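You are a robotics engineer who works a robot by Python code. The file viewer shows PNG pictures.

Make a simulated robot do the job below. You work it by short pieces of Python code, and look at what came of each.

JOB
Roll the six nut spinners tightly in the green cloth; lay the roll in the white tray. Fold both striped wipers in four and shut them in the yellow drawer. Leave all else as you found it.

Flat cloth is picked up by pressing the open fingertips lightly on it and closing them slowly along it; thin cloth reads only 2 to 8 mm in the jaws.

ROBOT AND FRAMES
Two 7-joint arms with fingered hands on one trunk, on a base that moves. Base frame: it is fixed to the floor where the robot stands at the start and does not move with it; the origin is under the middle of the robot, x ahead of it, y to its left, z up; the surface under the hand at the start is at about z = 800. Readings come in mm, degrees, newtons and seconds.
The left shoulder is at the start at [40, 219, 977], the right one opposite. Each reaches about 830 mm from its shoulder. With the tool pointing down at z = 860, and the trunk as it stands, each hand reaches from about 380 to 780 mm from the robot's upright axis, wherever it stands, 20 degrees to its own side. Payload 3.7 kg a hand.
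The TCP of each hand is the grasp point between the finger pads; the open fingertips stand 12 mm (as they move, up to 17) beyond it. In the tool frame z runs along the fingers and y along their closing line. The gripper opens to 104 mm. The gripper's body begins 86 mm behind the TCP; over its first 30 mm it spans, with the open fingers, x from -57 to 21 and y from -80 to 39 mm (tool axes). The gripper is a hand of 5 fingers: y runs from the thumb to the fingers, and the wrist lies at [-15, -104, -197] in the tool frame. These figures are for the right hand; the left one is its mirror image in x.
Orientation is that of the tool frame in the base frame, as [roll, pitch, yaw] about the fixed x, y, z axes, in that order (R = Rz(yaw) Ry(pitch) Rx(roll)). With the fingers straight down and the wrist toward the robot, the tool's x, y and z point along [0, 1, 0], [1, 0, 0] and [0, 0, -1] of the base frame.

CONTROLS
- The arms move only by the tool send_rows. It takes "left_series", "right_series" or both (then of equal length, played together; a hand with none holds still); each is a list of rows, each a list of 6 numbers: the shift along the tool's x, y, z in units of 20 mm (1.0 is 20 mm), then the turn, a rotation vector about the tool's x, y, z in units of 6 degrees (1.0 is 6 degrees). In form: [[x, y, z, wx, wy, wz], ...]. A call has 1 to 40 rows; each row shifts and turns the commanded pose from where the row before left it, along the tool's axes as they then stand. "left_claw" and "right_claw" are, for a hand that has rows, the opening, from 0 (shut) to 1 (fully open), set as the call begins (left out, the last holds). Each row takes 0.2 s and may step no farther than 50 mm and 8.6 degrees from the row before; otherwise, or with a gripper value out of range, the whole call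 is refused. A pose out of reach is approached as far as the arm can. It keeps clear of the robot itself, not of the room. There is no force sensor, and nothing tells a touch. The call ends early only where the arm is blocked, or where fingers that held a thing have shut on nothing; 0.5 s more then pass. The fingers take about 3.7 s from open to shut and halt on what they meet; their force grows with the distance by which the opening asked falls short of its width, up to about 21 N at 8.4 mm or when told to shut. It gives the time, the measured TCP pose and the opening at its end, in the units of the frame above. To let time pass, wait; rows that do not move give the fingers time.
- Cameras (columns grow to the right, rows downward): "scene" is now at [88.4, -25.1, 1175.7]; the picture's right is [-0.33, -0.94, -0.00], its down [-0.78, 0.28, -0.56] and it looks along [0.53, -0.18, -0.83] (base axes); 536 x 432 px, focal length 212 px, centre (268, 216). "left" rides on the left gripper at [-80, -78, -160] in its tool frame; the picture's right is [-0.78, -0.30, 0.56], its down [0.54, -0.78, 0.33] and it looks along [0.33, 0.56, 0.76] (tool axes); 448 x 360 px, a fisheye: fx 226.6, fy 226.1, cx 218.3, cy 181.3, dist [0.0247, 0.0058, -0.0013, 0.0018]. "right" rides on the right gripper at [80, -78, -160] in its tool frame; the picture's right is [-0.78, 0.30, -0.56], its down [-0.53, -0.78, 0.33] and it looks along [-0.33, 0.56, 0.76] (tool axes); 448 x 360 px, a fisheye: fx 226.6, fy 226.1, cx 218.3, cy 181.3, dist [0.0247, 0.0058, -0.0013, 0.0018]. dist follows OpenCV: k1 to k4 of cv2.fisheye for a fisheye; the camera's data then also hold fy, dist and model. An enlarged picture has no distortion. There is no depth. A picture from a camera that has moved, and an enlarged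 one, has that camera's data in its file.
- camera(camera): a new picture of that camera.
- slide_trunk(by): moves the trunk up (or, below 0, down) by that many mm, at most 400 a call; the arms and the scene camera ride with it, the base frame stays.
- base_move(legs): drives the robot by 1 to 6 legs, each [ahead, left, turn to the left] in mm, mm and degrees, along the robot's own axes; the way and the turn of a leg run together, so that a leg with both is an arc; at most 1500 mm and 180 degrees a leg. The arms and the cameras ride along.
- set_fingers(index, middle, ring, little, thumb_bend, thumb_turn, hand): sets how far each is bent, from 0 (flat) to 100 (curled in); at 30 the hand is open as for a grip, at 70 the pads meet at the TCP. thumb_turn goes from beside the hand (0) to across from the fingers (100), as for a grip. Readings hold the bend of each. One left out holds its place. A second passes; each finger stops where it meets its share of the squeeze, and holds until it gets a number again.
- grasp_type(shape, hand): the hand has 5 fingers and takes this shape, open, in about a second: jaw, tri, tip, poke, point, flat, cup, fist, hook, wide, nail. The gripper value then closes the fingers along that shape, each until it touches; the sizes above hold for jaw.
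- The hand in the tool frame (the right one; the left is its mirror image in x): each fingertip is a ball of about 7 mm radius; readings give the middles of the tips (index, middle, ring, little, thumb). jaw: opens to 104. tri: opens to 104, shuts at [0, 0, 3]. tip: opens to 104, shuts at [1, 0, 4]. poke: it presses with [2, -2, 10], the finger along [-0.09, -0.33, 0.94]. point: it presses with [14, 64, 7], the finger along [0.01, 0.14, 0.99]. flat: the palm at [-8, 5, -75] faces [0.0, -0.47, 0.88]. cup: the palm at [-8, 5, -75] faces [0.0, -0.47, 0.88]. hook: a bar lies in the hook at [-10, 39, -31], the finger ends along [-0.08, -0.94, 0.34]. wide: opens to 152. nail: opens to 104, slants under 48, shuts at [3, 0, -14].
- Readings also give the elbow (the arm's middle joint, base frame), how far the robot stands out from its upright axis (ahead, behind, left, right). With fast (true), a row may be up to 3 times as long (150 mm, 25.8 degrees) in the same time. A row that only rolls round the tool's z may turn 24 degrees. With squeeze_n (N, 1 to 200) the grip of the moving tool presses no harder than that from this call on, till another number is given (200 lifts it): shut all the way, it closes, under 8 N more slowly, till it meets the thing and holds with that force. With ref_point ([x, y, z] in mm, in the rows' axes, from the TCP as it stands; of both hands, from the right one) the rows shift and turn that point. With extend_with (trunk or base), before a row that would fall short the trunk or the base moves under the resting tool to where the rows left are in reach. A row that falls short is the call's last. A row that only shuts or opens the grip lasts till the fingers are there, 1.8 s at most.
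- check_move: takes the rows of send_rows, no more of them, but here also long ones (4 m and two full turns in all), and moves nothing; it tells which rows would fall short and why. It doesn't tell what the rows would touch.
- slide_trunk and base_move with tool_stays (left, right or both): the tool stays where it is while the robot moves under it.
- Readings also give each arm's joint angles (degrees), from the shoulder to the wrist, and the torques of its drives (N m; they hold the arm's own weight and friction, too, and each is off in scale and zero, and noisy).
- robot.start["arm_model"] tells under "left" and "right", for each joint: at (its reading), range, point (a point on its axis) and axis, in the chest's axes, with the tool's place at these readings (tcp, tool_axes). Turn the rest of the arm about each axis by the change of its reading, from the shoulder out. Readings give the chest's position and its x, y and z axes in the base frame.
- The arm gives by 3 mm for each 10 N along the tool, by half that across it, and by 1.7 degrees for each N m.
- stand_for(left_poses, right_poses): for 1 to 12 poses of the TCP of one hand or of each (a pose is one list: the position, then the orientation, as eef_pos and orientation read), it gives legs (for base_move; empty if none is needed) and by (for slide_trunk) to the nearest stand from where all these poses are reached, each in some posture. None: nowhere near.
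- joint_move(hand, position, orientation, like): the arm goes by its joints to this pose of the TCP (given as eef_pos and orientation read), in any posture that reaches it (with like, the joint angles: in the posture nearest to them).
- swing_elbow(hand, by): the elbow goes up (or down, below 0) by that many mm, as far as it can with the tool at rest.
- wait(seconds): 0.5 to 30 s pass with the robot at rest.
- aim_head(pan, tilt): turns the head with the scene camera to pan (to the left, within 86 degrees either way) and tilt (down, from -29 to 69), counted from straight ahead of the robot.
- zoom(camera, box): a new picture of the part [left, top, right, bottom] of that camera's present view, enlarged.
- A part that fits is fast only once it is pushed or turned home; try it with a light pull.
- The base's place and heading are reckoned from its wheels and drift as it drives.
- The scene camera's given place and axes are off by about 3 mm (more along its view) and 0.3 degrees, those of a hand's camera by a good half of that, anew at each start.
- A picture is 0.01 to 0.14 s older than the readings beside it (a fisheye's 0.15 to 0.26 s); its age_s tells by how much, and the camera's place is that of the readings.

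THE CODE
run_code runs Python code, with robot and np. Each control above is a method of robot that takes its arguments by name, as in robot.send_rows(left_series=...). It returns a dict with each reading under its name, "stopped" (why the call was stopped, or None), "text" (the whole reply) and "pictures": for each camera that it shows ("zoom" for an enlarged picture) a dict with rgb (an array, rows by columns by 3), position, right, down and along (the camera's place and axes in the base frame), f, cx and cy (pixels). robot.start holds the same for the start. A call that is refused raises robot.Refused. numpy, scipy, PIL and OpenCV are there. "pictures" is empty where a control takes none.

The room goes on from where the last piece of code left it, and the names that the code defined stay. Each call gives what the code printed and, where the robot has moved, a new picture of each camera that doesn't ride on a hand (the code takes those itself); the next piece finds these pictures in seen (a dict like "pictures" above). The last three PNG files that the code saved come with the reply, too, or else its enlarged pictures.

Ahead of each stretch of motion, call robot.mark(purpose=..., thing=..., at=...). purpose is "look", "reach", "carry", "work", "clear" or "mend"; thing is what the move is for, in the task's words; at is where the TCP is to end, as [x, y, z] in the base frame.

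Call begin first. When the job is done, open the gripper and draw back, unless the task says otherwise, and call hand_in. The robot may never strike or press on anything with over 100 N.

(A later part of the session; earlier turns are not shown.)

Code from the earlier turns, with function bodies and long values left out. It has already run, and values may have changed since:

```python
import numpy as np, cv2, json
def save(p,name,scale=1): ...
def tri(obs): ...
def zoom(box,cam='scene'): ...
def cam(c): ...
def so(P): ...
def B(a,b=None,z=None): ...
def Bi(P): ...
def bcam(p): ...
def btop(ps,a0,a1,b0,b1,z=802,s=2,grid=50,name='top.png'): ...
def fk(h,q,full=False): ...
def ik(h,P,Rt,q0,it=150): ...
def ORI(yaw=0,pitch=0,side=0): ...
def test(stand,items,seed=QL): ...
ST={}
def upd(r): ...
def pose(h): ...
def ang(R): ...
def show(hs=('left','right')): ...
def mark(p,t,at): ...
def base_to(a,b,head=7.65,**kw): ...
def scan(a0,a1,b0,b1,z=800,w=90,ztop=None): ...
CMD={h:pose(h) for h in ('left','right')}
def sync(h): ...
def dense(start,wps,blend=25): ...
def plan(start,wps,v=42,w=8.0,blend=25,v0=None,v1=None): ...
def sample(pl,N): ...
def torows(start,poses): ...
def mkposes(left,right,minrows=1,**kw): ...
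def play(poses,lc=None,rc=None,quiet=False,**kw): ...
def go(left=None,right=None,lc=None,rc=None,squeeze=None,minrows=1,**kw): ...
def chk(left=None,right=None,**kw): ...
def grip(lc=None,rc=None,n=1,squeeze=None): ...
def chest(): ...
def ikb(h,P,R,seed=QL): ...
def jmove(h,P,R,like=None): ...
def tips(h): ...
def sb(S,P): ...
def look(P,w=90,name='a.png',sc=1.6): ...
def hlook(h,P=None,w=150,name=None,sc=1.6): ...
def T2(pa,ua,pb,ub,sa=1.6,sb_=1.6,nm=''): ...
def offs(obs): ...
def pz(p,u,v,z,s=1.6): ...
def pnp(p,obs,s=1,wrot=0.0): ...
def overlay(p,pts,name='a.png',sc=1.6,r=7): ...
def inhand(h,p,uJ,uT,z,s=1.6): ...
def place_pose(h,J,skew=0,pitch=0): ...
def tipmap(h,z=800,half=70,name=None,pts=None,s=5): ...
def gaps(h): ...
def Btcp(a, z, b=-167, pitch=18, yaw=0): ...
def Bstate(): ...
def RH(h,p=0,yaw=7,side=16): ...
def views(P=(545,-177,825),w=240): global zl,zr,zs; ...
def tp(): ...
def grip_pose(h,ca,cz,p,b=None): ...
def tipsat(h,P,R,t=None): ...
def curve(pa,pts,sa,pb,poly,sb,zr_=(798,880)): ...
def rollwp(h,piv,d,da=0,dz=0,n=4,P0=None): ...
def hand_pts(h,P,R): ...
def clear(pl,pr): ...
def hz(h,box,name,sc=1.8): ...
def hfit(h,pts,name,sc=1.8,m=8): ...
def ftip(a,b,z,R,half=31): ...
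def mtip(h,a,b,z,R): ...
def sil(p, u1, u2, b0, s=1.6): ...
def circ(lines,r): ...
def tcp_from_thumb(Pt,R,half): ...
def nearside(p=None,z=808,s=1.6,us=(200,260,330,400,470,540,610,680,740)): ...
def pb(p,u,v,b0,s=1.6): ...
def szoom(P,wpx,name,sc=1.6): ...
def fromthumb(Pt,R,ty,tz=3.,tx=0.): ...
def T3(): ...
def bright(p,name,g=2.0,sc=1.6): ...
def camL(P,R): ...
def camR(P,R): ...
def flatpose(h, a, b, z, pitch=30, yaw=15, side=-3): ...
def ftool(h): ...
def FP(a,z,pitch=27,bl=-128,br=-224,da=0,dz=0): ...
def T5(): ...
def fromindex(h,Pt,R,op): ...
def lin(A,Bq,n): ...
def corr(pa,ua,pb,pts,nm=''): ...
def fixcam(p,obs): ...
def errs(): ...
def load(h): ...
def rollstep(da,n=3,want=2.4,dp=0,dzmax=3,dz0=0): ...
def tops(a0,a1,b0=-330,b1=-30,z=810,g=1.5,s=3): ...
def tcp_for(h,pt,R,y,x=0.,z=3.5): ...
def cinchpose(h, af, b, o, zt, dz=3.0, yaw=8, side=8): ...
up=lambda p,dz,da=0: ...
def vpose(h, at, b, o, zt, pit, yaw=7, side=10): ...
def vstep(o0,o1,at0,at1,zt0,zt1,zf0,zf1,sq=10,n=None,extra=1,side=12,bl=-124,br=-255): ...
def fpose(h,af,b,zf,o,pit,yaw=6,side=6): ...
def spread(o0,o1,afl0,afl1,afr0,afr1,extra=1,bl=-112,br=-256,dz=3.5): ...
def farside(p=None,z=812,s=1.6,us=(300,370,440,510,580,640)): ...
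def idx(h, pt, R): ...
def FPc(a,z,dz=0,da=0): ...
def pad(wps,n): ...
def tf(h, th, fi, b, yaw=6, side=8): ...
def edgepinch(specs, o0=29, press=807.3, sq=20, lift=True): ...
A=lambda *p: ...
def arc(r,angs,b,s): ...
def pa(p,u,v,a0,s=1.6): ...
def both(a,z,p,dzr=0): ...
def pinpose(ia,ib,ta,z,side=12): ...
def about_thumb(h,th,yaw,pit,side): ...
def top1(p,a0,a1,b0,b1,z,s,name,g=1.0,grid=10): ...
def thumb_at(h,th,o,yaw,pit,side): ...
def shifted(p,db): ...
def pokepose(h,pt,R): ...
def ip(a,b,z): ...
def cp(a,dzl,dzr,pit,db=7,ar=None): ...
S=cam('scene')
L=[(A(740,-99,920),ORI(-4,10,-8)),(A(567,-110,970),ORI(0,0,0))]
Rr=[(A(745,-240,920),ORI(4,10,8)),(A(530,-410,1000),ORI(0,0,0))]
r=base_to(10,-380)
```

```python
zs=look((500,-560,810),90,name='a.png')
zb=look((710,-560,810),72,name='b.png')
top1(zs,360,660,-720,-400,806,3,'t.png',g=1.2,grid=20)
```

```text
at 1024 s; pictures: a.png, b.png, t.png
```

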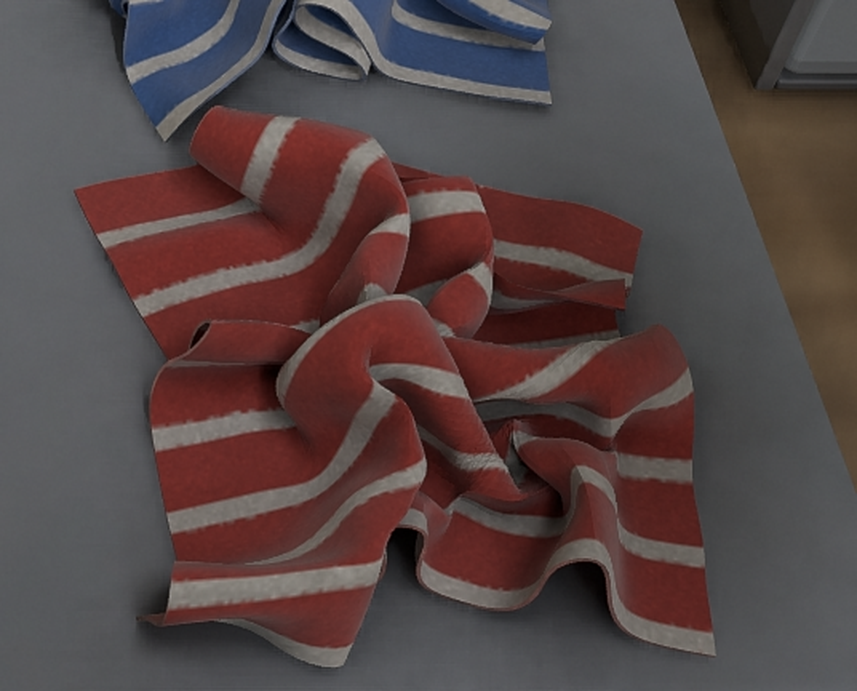

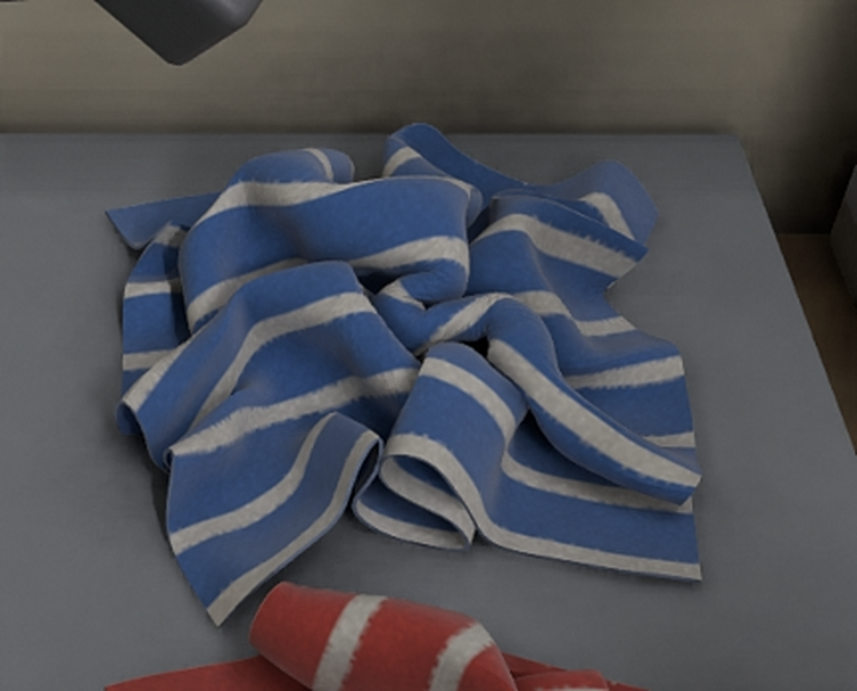

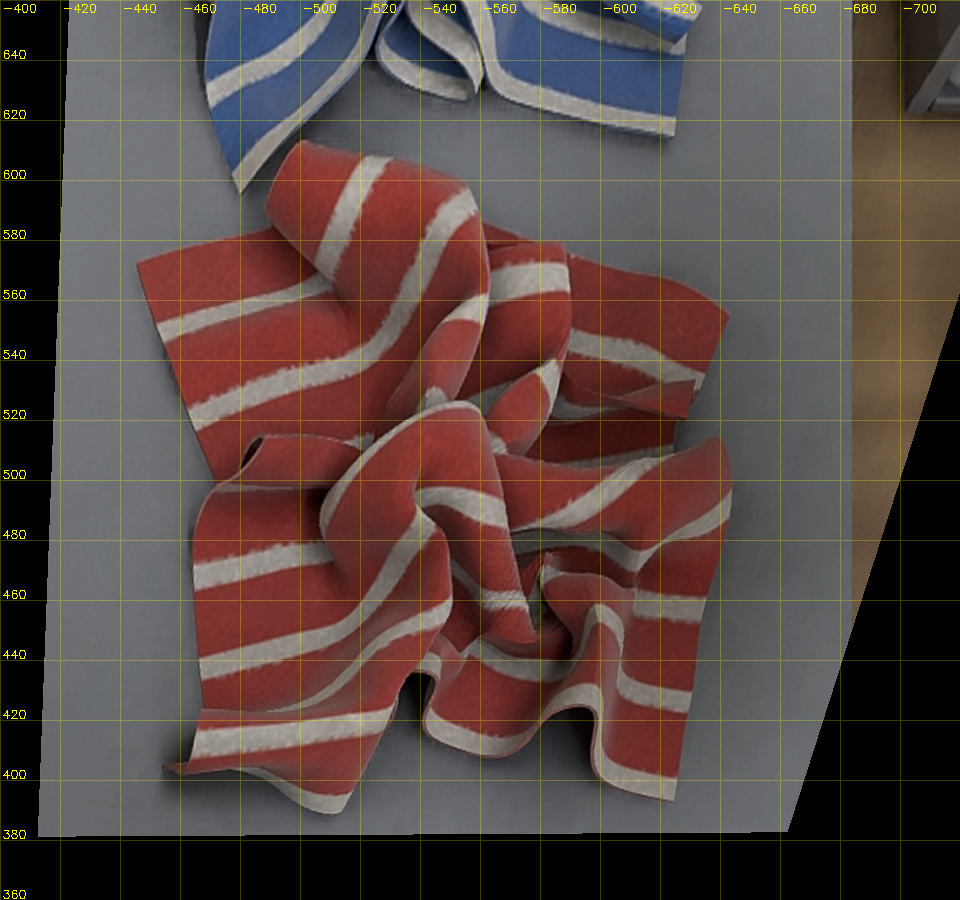

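```python
zr=hlook('right',P=(490,-590,810),w=130,name='r.png')
zl=hlook('left',P=(490,-490,810),w=130,name='l.png')
zs2=look((490,-600,810),50,name='a.png')
```

```text
at 1024 s; pictures: r.png, l.png, a.png
```

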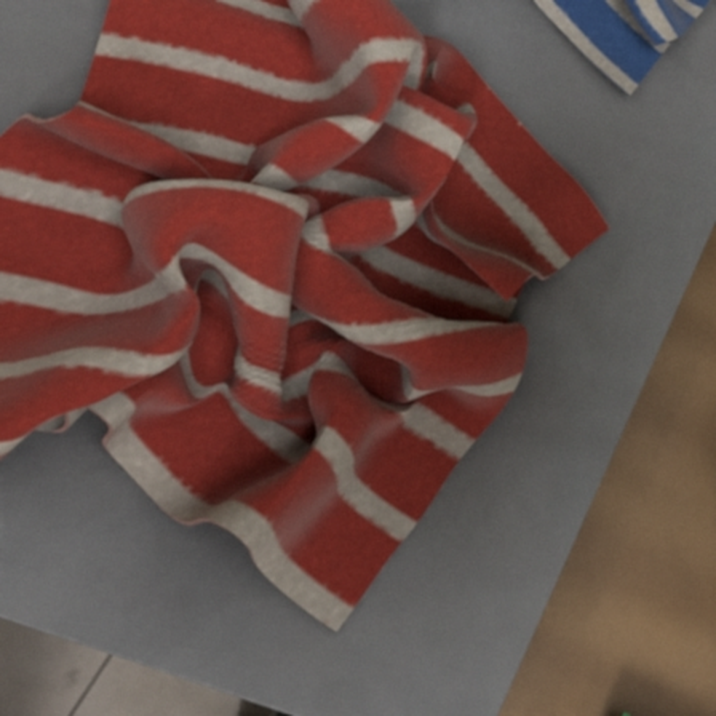

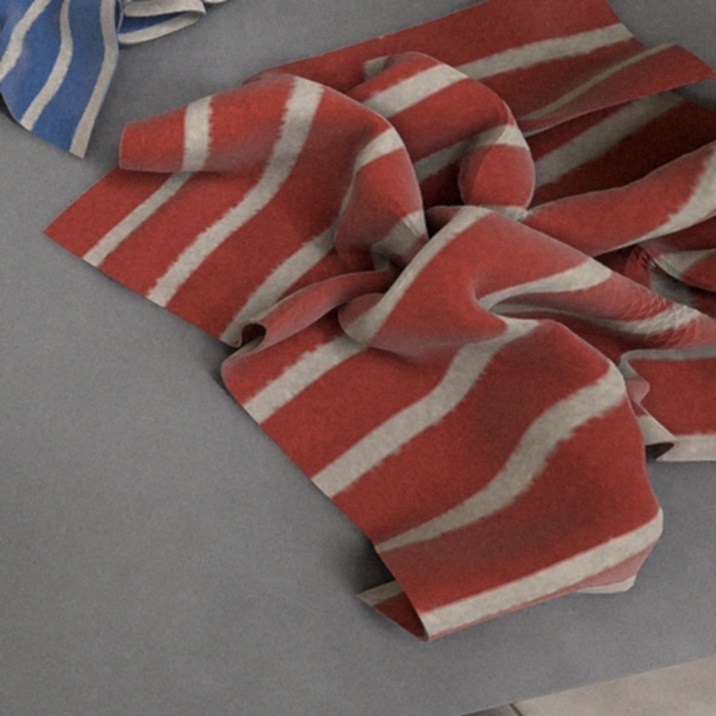

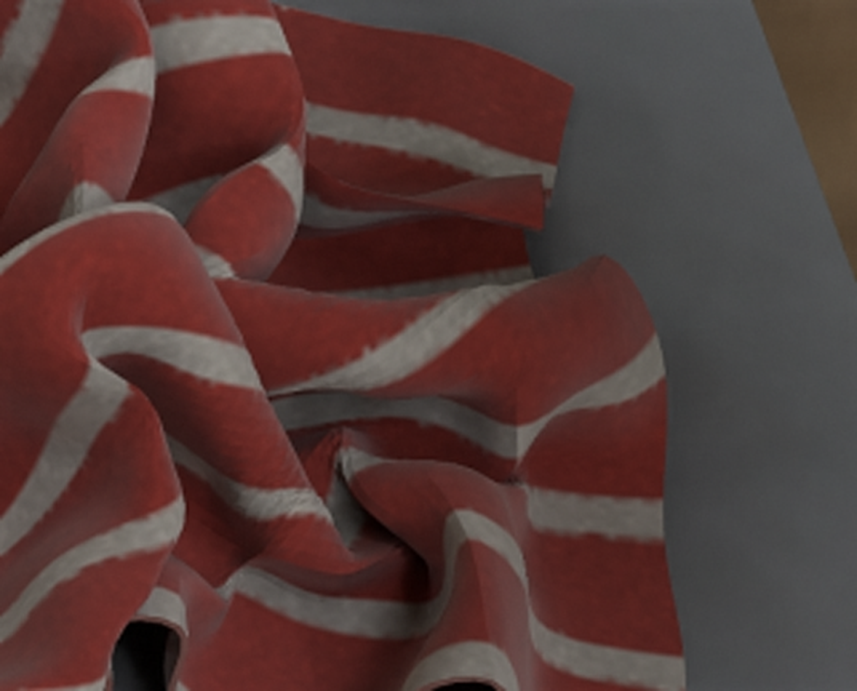

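```python
zs2=look((415,-490,815),44,name='a.png')
zl=hlook('left',P=(412,-490,815),w=75,name='l.png')
zr=hlook('right',P=(412,-490,815),w=75,name='r.png')
```

```text
at 1024 s; pictures: a.png, l.png, r.png
```

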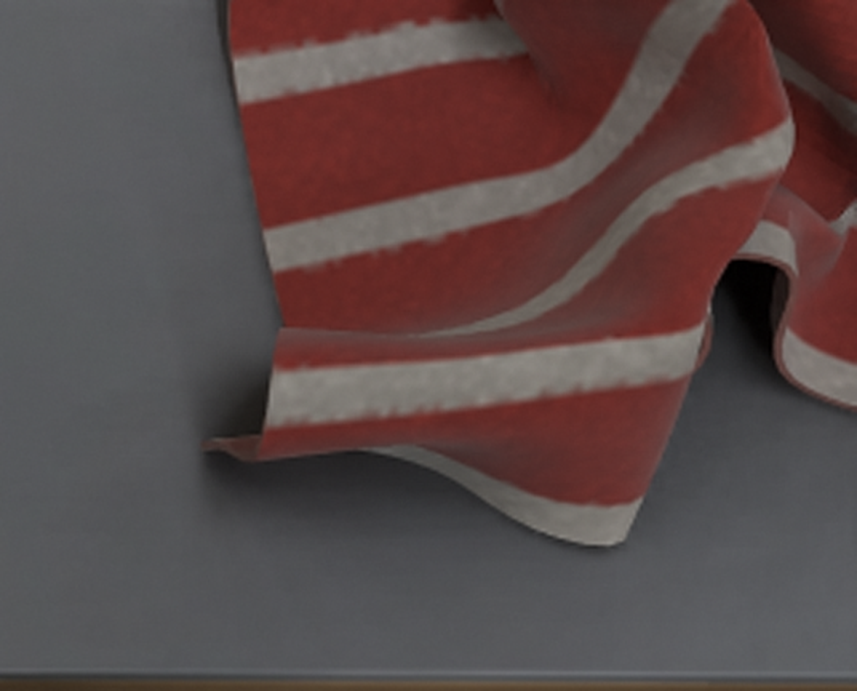

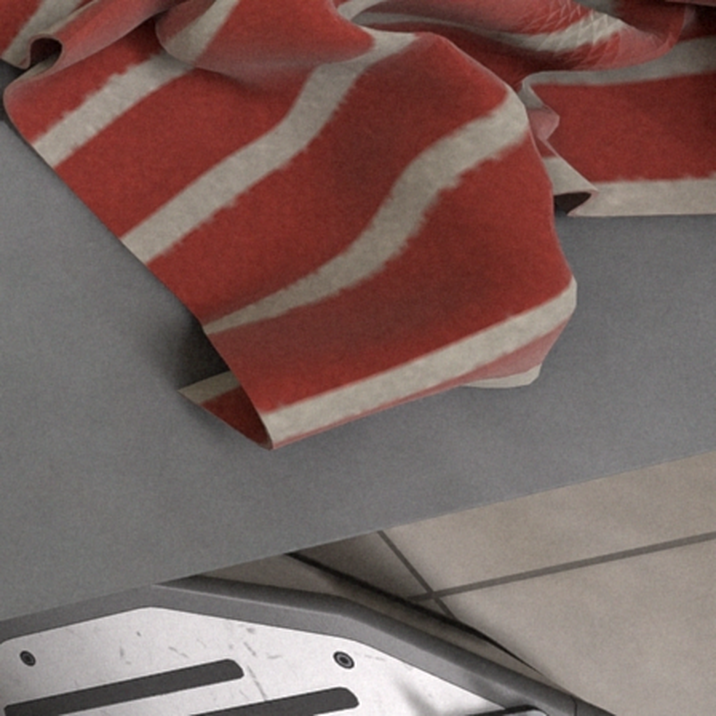

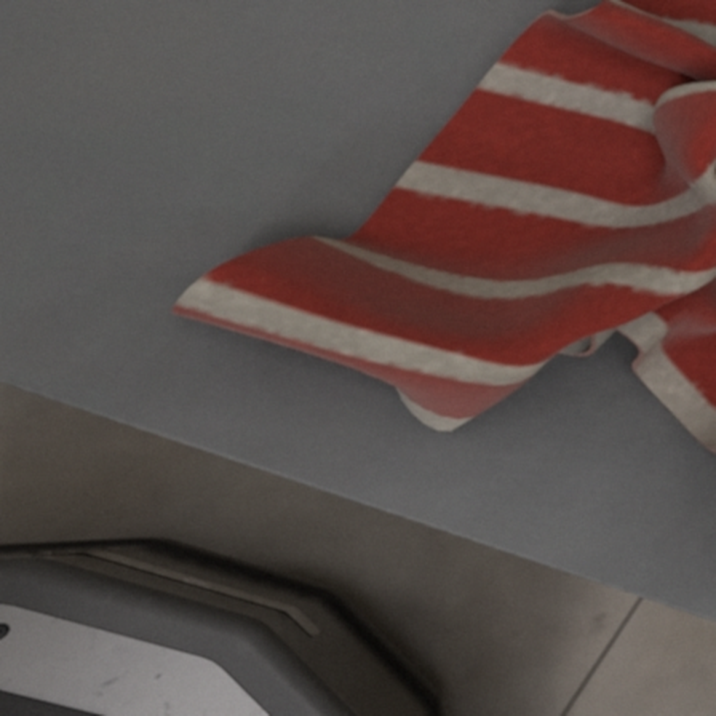

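```python
zr_=shifted(zr,-9)
T2(zs2,(203,445),zl,(178,392),nm='corner')
T2(zs2,(272,372),zl,(258,412),nm='S2 far, edge')
T2(zs2,(264,428),zl,(273,443),nm='S2 near, edge')
T2(zs2,(264,230),zl,(120,238),nm='S4 far')
T2(zs2,(274,272),zl,(143,264),nm='S4 near')
T2(zs2,(232,58),zl,(32,145),nm='S5 far')
T2(zs2,(238,104),zl,(53,169),nm='S5 near')
T2(zs2,(624,545),zl,(532,385),nm='low edge')
T2(zr_,(204,278),zl,(258,412),nm='S2 far r')
T2(zr_,(176,305),zl,(273,443),nm='S2 near r')
T2(zr_,(315,237),zl,(203,327),nm='S3 r')
T2(zr_,(415,161),zl,(120,238),nm='S4 far r')
T2(zr_,(498,62),zl,(32,145),nm='S5 far r')
T2(zr_,(500,62),zs2,(232,58),nm='S5 far r/s')
print(pz(zs2,430,675,801))
```

```text
corner [ 408.3 -455.   798.7] [0.2 0.2]
S2 far, edge [ 403.7 -461.7  828.8] [0. 0.]
S2 near, edge [ 397.2 -460.6  824.5] [0.1 0.1]
S4 far [ 444.3 -467.6  799.8] [0.1 0.1]
S4 near [ 436.9 -468.1  799.9] [0.3 0.3]
S5 far [ 473.6 -465.   803.1] [0.2 0.2]
S5 near [ 465.9 -465.4  801.8] [0.2 0.2]
low edge [ 391.1 -513.5  800.9] [1.3 1.3]
S2 far r [ 403.8 -462.5  825. ] [0.7 0.7]
S2 near r [ 397.4 -461.3  821.1] [0.7 0.7]
S3 r [ 420.2 -467.6  809.2] [0. 0.]
S4 far r [ 444.6 -468.   798.2] [0.3 0.3]
S5 far r [ 474.5 -465.8  800.5] [0.6 0.6]
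S5 far r/s [ 475.8 -465.6  799.3] [0.3 0.3]
[ 371.13591741 -484.2588779   801.        ]
at 1024 s; pictures: none, as the robot has not moved
```

```python
zs3=look((420,-605,805),44,name='a.png')
zr3=hlook('right',P=(420,-600,805),w=75,name='r.png')
top1(zs3,370,470,-660,-560,803,7,'t1.png',g=1.2,grid=10)
top1(shifted(zr3,-9),370,470,-660,-560,803,7,'t2.png',g=1.2,grid=10)
```

```text
at 1024 s; pictures: r.png, t1.png, t2.png
```

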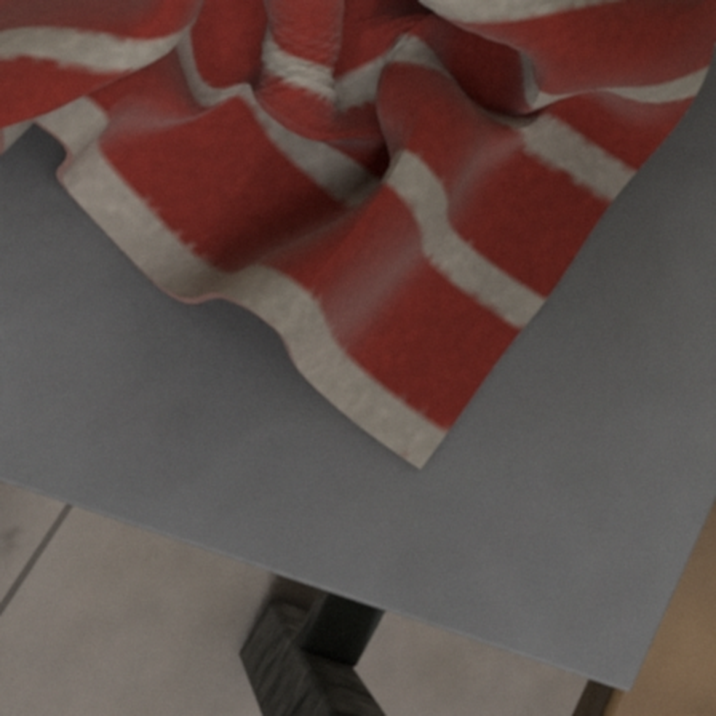

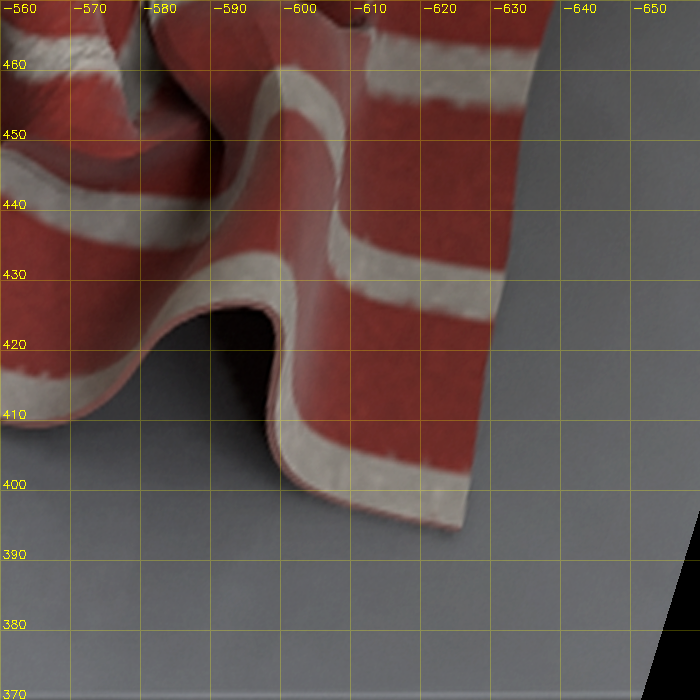

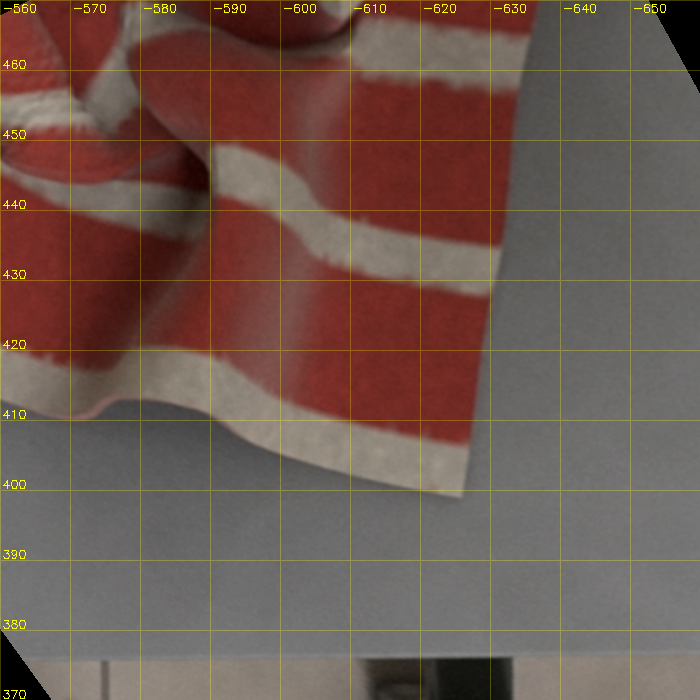

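```python
for yl,sl,yr,sr in [(0,-12,-8,0),(-10,-20,-8,0),(-10,-20,0,5),(-15,-25,0,0),(-10,-25,0,6),(-20,-15,0,0),(-5,-30,0,0)]:
    pl=(A(406,-477,819),ORI(yl,0,sl)); pr=(A(426,-607,811),ORI(yr,0,sr))
    print(yl,sl,yr,sr,round(clear(pl,pr),1))
pl=(A(406,-477,819),ORI(-10,0,-20)); pr=(A(426,-607,811),ORI(0,0,4))
chk(left=[up(pl,60),pl],right=[up(pr,60),pr])
```

```text
0 -12 -8 0 -15.4
-10 -20 -8 0 0.3
-10 -20 0 5 10.8
-15 -25 0 0 19.2
-10 -25 0 6 26.8
-20 -15 0 0 2.1
-5 -30 0 0 20.9
7 rows: every row is in reach
left fingertips at the last pose, as now bent (base frame): [[493.0, -429.0, 818.0], [494.0, -413.0, 812.0], [461.0, -375.0, 862.0], [461.0, -361.0, 864.0], [438.0, -418.0, 816.0]]
right fingertips at the last pose, as now bent (base frame): [[529.0, -532.0, 807.0], [532.0, -549.0, 806.0], [501.0, -573.0, 864.0], [501.0, -585.0, 870.0], [476.0, -547.0, 808.0]]
at 1024 s; pictures: scene
```

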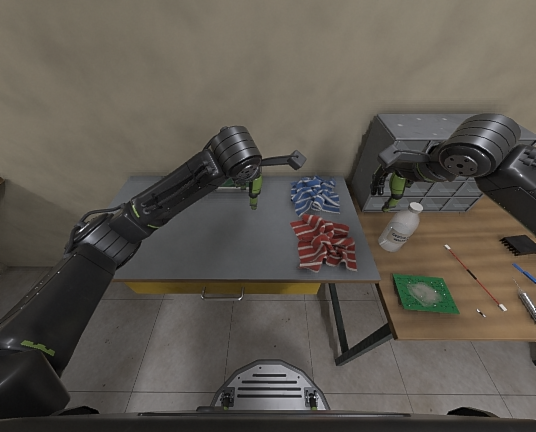

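```python
RL=ORI(-8,0,-18); RR=ORI(-3,0,3)
pl=(A(406,-477,819),RL); pr=(A(426,-607,811),RR)
L=[up(pl,55),up(pl,28)]; Rr=[up(pr,60),up(pr,20)]
ps=mkposes(L,Rr); print([round(clear(a,b)) for a,b in zip(ps['left'],ps['right'])])
mark('reach','red striped wiper',pr[0])
go(left=L,right=Rr,lc=32,rc=30)
show()
print(np.round(tips('left'),1)); print(np.round(tips('right'),1))
zl=hlook('left',P=(410,-477,820),w=150); zr=hlook('right',P=(425,-607,812),w=150); zs=look((425,-545,815),90)
```

```text
[71, 48, 27, 11, 4, 1]
left 6 rows -> [ 406.8 -475.7  847. ] [ -8.2   0.2 -18. ] err [0.8 1.3 0. ] 0.3 open 32.4
right 6 rows -> [ 426.9 -605.5  831.4] [-3.   0.1  3. ] err [0.9 1.5 0.4] 0.1 open 30.4
left [ 406.8 -475.7  847. ] [ -8.2   0.2 -18. ] open 32.4 tri q [ 44.  11. -69. 113.  18. -87.  77.] elb [ 272. -113.  927.]
right [ 426.9 -605.5  831.4] [-3.   0.1  3. ] open 30.4 tri q [ 36.  63. -55. 130.  31. -74.  67.] elb [ 155. -866. 1025.]
t 1025.9 base [   8.9 -372. ] 8.0 chest z 1146.1
[[ 428.7 -488.5  846.1]
 [ 430.  -473.2  840.4]
 [ 406.  -434.1  891.3]
 [ 406.5 -421.7  894.7]
 [ 383.5 -473.5  843.9]]
[[ 449.4 -597.8  828. ]
 [ 448.4 -616.2  826.7]
 [ 418.6 -632.5  885.2]
 [ 417.1 -645.7  891.2]
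 [ 404.3 -603.6  828.7]]
at 1026 s; pictures: scene, l.png, r.png, a.png
```

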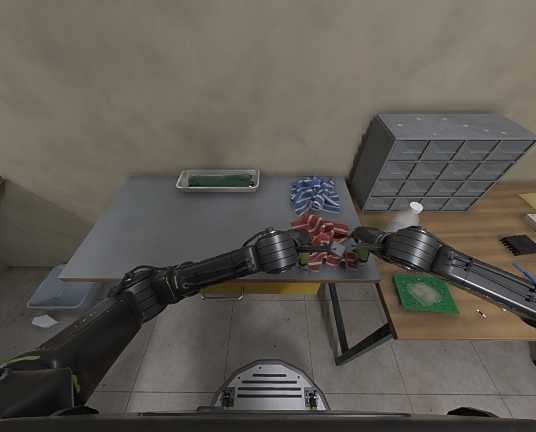

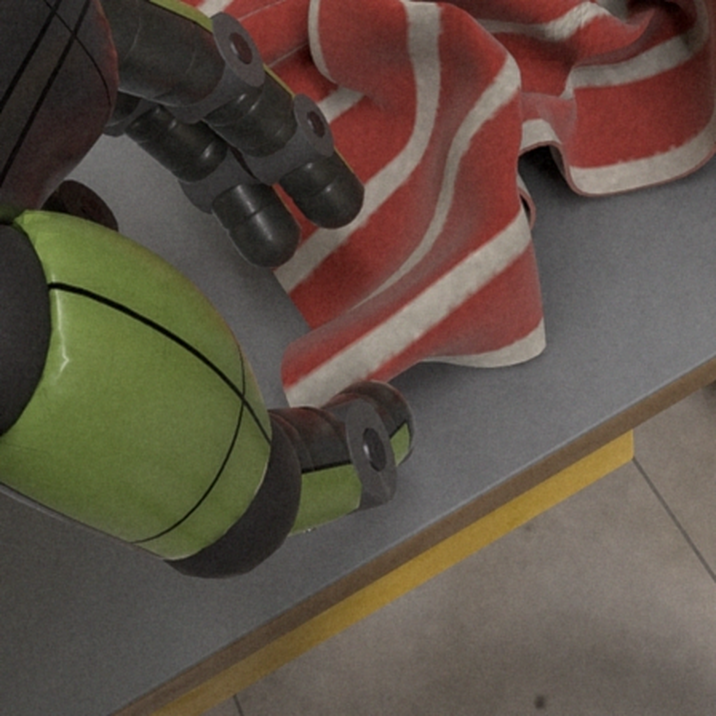

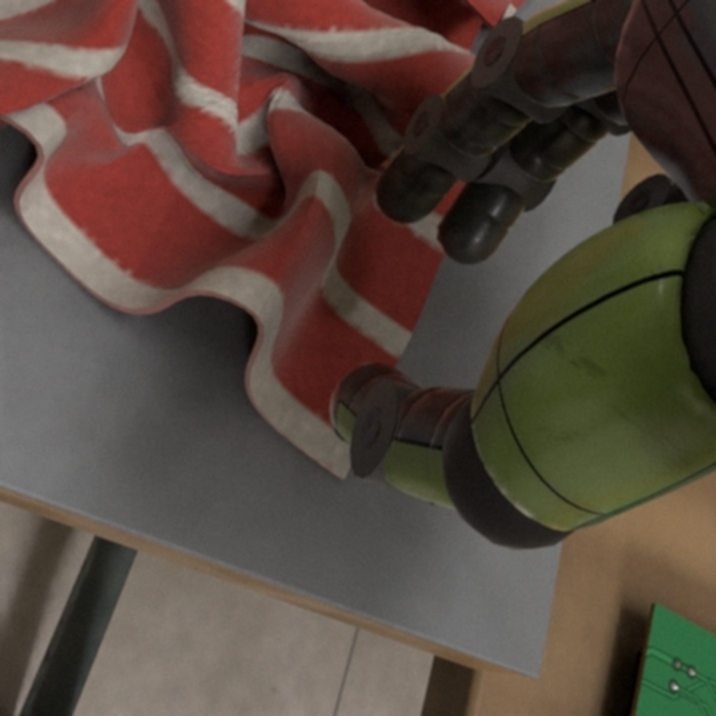

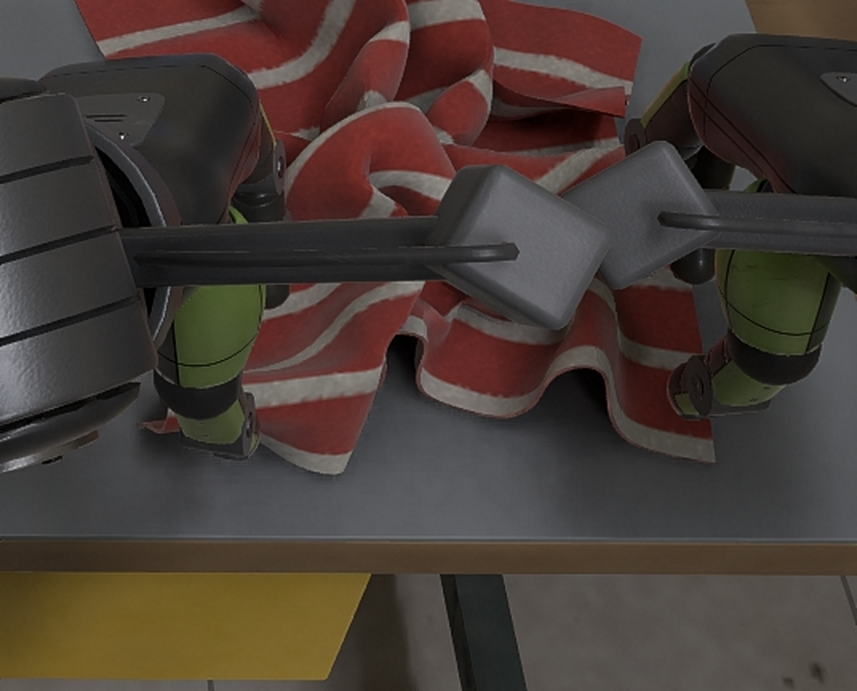

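```python
print('R corner',pz(zr,345,479,802),'S2 edge',pz(zr,399,358,802),'S3 edge',pz(zr,443,252,802),'near edge',pz(zr,275,425,802))
print('L S4 near edge',pz(zl,288,294,802),'apex S2far',pz(zl,284,388,828))
print(load('left'),load('right'))
```

```text
R corner [ 397.85394081 -614.57069425  802.        ] S2 edge [ 426.6875923  -618.65264467  802.        ] S3 edge [ 455.81832222 -621.97707882  802.        ] near edge [ 402.32324659 -596.05386853  802.        ]
L S4 near edge [ 435.64894925 -466.69039915  802.        ] apex S2far [ 404.25595747 -459.56566038  828.        ]
[ 0.99649758  1.012971   -0.2       ] [1.39211953 1.38228904 0.2       ]
at 1026 s; pictures: none, as the robot has not moved
```

```python
pl=(A(405,-475,819),RL); pr=(A(426.5,-607,810.5),RR)
go(left=[pl],right=[pr],minrows=3)
print(load('left'),load('right'))
mark('work','red striped wiper',pr[0])
grip(0,0,8,squeeze=20)
print(gaps('left'),gaps('right'),load('left'),load('right'))
zl=hlook('left',P=(410,-477,815),w=120); zr=hlook('right',P=(425,-607,808),w=120); zs=look((425,-545,815),90)
```

```text
left 3 rows -> [ 406.2 -473.6  819.3] [ -8.3   0.3 -18. ] err [1.2 1.4 0.3] 0.4 open 32.4
right 3 rows -> [ 428.  -605.2  811.9] [-3.   0.3  3.1] err [1.5 1.8 1.4] 0.3 open 30.4
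[1.37075048 1.1149797  0.1       ] [2.04888992 1.73140544 1.2       ]
left 8 rows -> [ 406.  -473.8  819.5] [ -8.2   0.3 -18. ] err [1.  1.2 0.5] 0.3 open 0.0
right 8 rows -> [ 428.2 -605.8  812.7] [-3.   0.3  3. ] err [1.7 1.2 2.2] 0.3 open 0.0
(array([14.9, 16.2]), [[-9.6, -0.8, 3.0], [8.5, 3.0, 4.6], [1.0, -11.3, 2.8]]) (array([13.2, 12.8]), [[9.5, 1.0, 4.8], [-7.6, 3.0, 4.2], [-0.5, -7.6, 3.8]]) [1.24501624 0.93007189 0.3       ] [2.16723706 1.11012133 2.        ]
at 1030 s; pictures: scene, l.png, r.png, a.png
```

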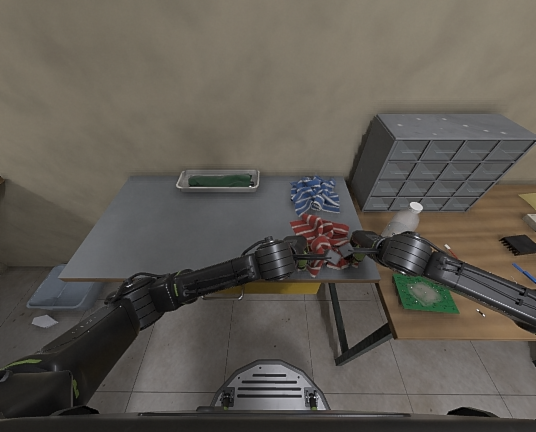

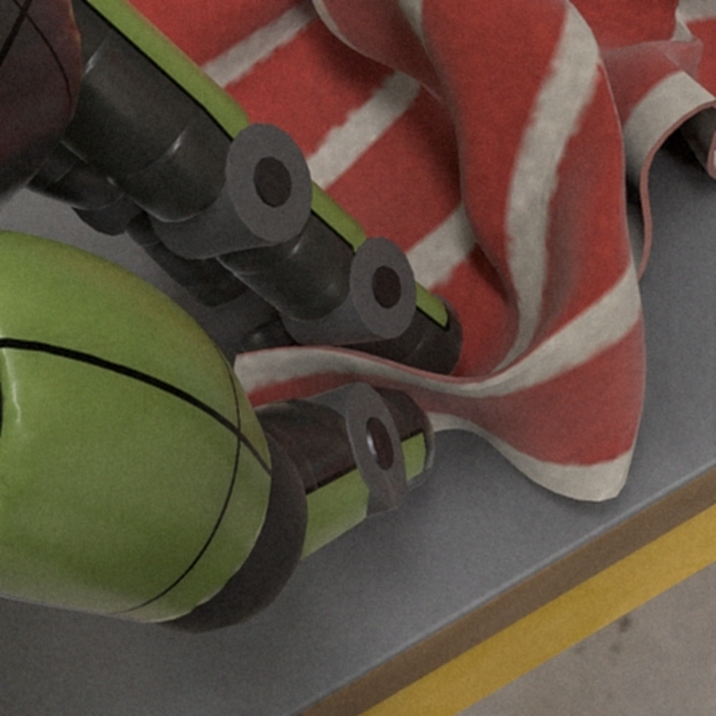

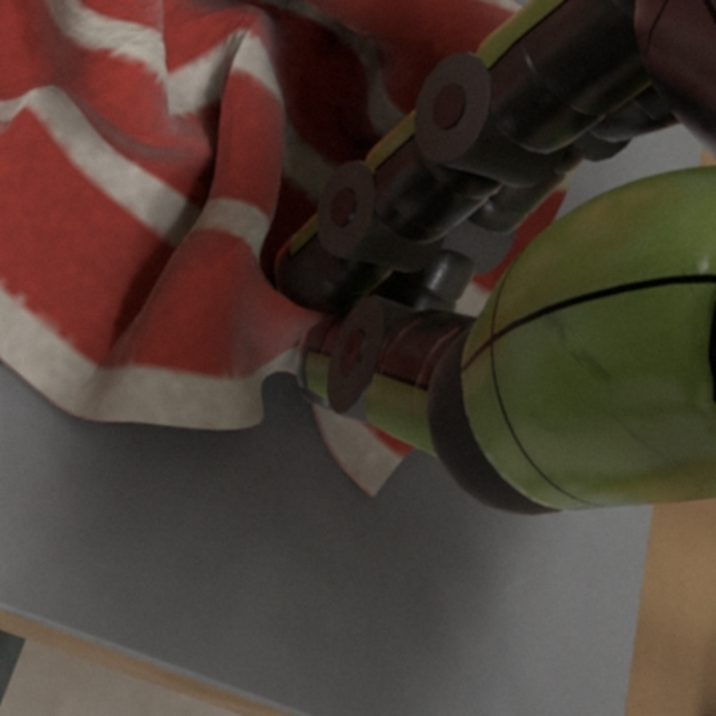

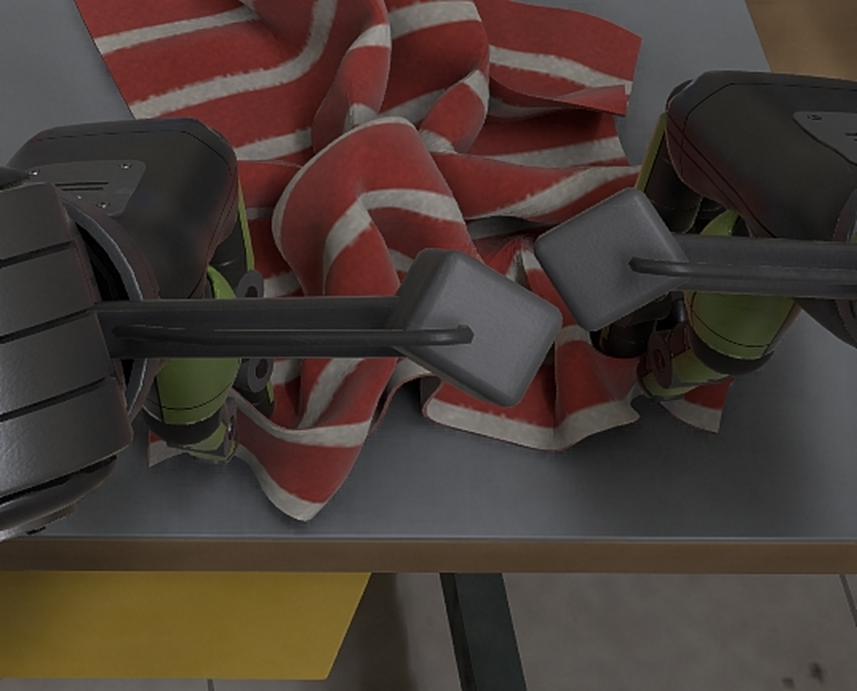

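```python
mark('carry','red striped wiper',(445,-570,930))
L=[(A(408,-465,840),ORI(-8,0,-15)),(A(445,-375,930),ORI(-4,8,-6))]
Rr=[(A(428,-606,835),ORI(-2,0,3)),(A(445,-570,930),ORI(4,8,6))]
go(left=L,right=Rr,minrows=7)
print(gaps('left')[0],gaps('right')[0],load('left'),load('right'))
zl=hlook('left',P=(445,-420,900),w=260); zr=hlook('right',P=(445,-530,900),w=260); zs=look((460,-480,880),170)
```

```text
left 7 rows -> [ 446.  -373.3  930.9] [-3.9  8.3 -6. ] err [1.  1.7 0.9] 0.3 open 0.0
right 7 rows -> [ 446.2 -568.9  929.4] [3.9 8.1 6.1] err [ 1.2  1.1 -0.6] 0.1 open 0.0
[14.9 15.4] [13.7 12.8] [1.17625803 1.40865631 0.7       ] [ 1.74326598  1.03243407 -0.8       ]
at 1033 s; pictures: scene, l.png, r.png, a.png
```

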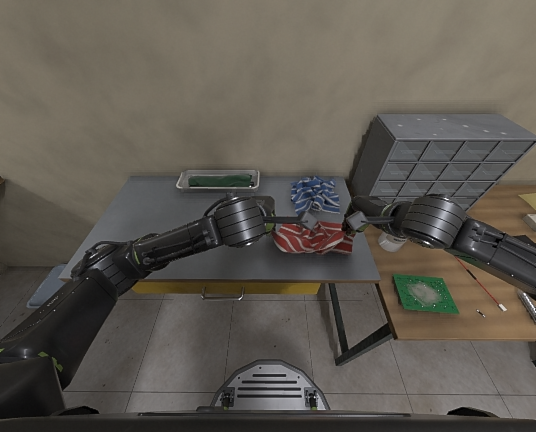

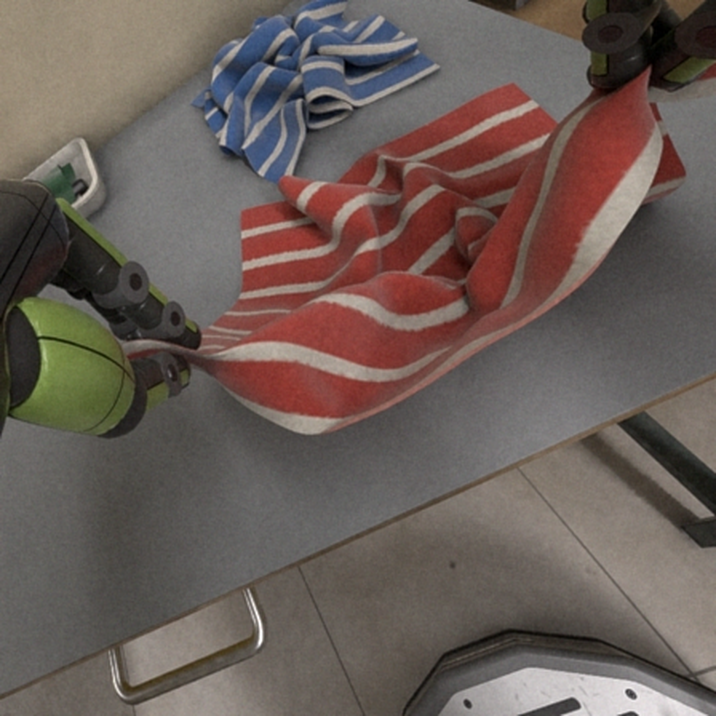

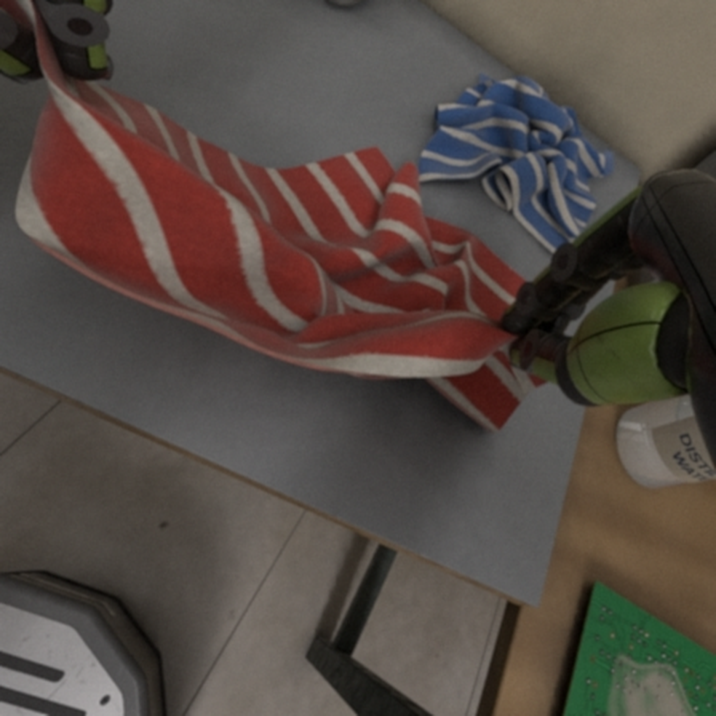

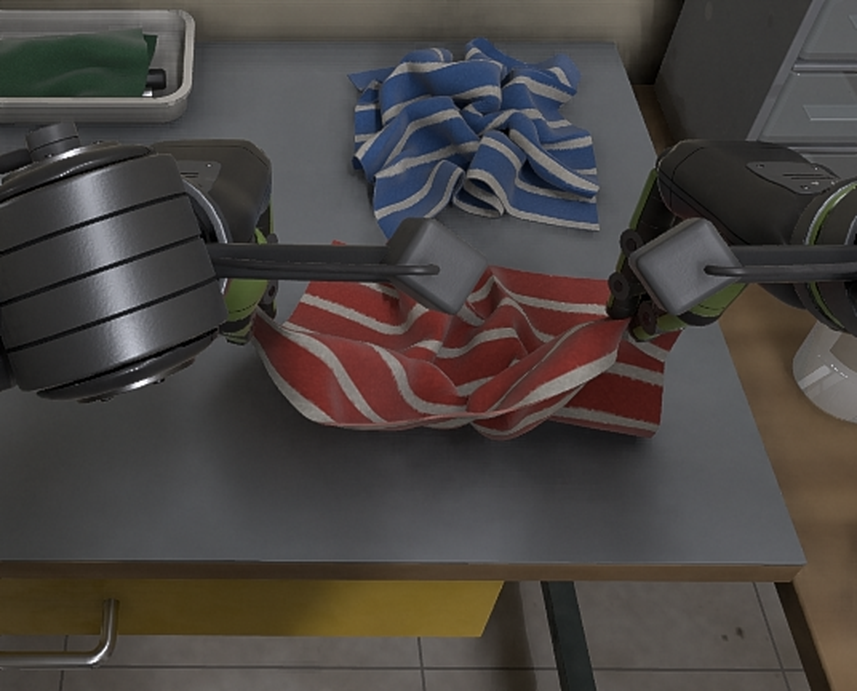

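```python
def hp(a,bc,z,pit,span,yaw=0,side=4,da=0,dz=0):
    return (A(a+da,bc+span/2-1.4,z+dz),ORI(-yaw,pit,-side)),(A(a-da+2,bc-span/2+8,z-dz),ORI(yaw,pit,side))
def two(ws,**kw):
    return dict(left=[w[0] for w in ws],right=[w[1] for w in ws],**kw)
ws=[hp(450,-430,1000,20,225),hp(440,-330,1058,30,234),hp(410,-190,1062,30,234)]
chk(**two(ws))
```

```text
9 rows: left hand would fall short: row 5, 6, 7, 8, 9 (row 5: joint 4 at its end (1 is at the shoulder); short by 30.0 mm and 3.0 degrees; the last pose is in reach with the trunk moved by -100.0 mm; with extend_with the robot looks for a place from which the rows are in reach)
left fingertips at the last pose, as now bent (base frame): [[418.0, -28.0, 1059.0], [420.0, -10.0, 1058.0], [378.0, 7.0, 1114.0], [372.0, 18.0, 1118.0], [409.0, -18.0, 1054.0]]
right fingertips at the last pose, as now bent (base frame): [[448.0, -229.0, 1059.0], [454.0, -246.0, 1059.0], [417.0, -273.0, 1114.0], [415.0, -286.0, 1116.0], [443.0, -240.0, 1053.0]]
at 1033 s; pictures: scene
```

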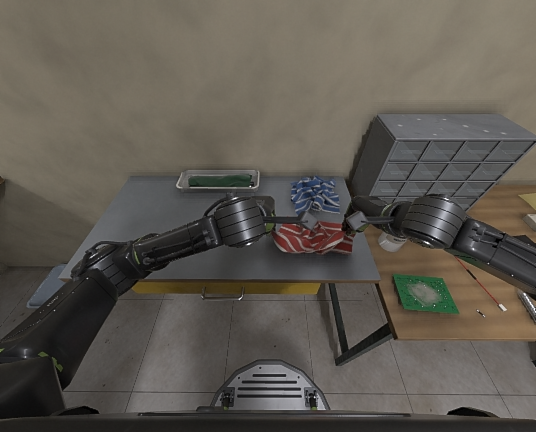

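```python
def ck(**kw):
    ps=mkposes(kw.get('left'),kw.get('right'))
    r=robot.check_move(**{h+'_series':torows(CMD[h],p[:40]) for h,p in ps.items()}); t=r['text'].split('\n')[0]; print(len(next(iter(ps.values()))),t[:420]); return t
for a,p in [(440,5),(440,12),(470,15),(420,0)]:
    ws=[hp(460,-430,1000,p,225),hp(a+10,-330,1058,p,234),hp(a,-190,1058,p,234)]
    print(a,p); ck(**two(ws))
```

```text
440 5
9 every row is in reach
440 12
9 every row is in reach
470 15
9 every row is in reach
420 0
9 every row is in reach
at 1033 s; pictures: scene
```

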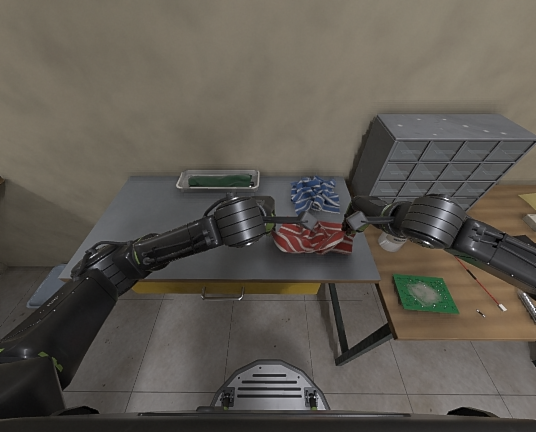

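```python
ws=[hp(455,-450,1005,5,222),hp(440,-360,1060,0,232),hp(420,-190,1060,0,234)]
mark('carry','red striped wiper',ws[-1][1][0])
go(**two(ws),minrows=13)
print(gaps('left')[0],gaps('right')[0],load('left'),load('right')); show()
zl=hlook('left',P=(420,-170,960),w=300); zr=hlook('right',P=(420,-210,960),w=300); zs=look((420,-190,960),260)
```

```text
left 13 rows -> [ 420.   -71.9 1059. ] [ 0.1  0.1 -4. ] err [-0.   2.5 -1. ] 0.1 open 0.0
right 13 rows -> [ 421.4 -295.5 1060.1] [0.2 0.  3.8] err [-0.6  3.5  0.1] 0.3 open 0.0
[14.  14.6] [13.9 13.3] [ 0.16020382  2.15399795 -1.2       ] [-0.09054842  3.37112812 -0.1       ]
left [ 420.   -71.9 1059. ] [ 0.1  0.1 -4. ] open 0.0 tri q [ 79.  78. -54. 127.  78. -84.  49.] elb [ 128.  152. 1144.]
right [ 421.4 -295.5 1060.1] [0.2 0.  3.8] open 0.0 tri q [103.   8. -82. 108.  68. -98.  98.] elb [ 357. -615. 1224.]
t 1036.5 base [   8.9 -372. ] 8.0 chest z 1147.9
at 1037 s; pictures: scene, l.png, r.png, a.png
```

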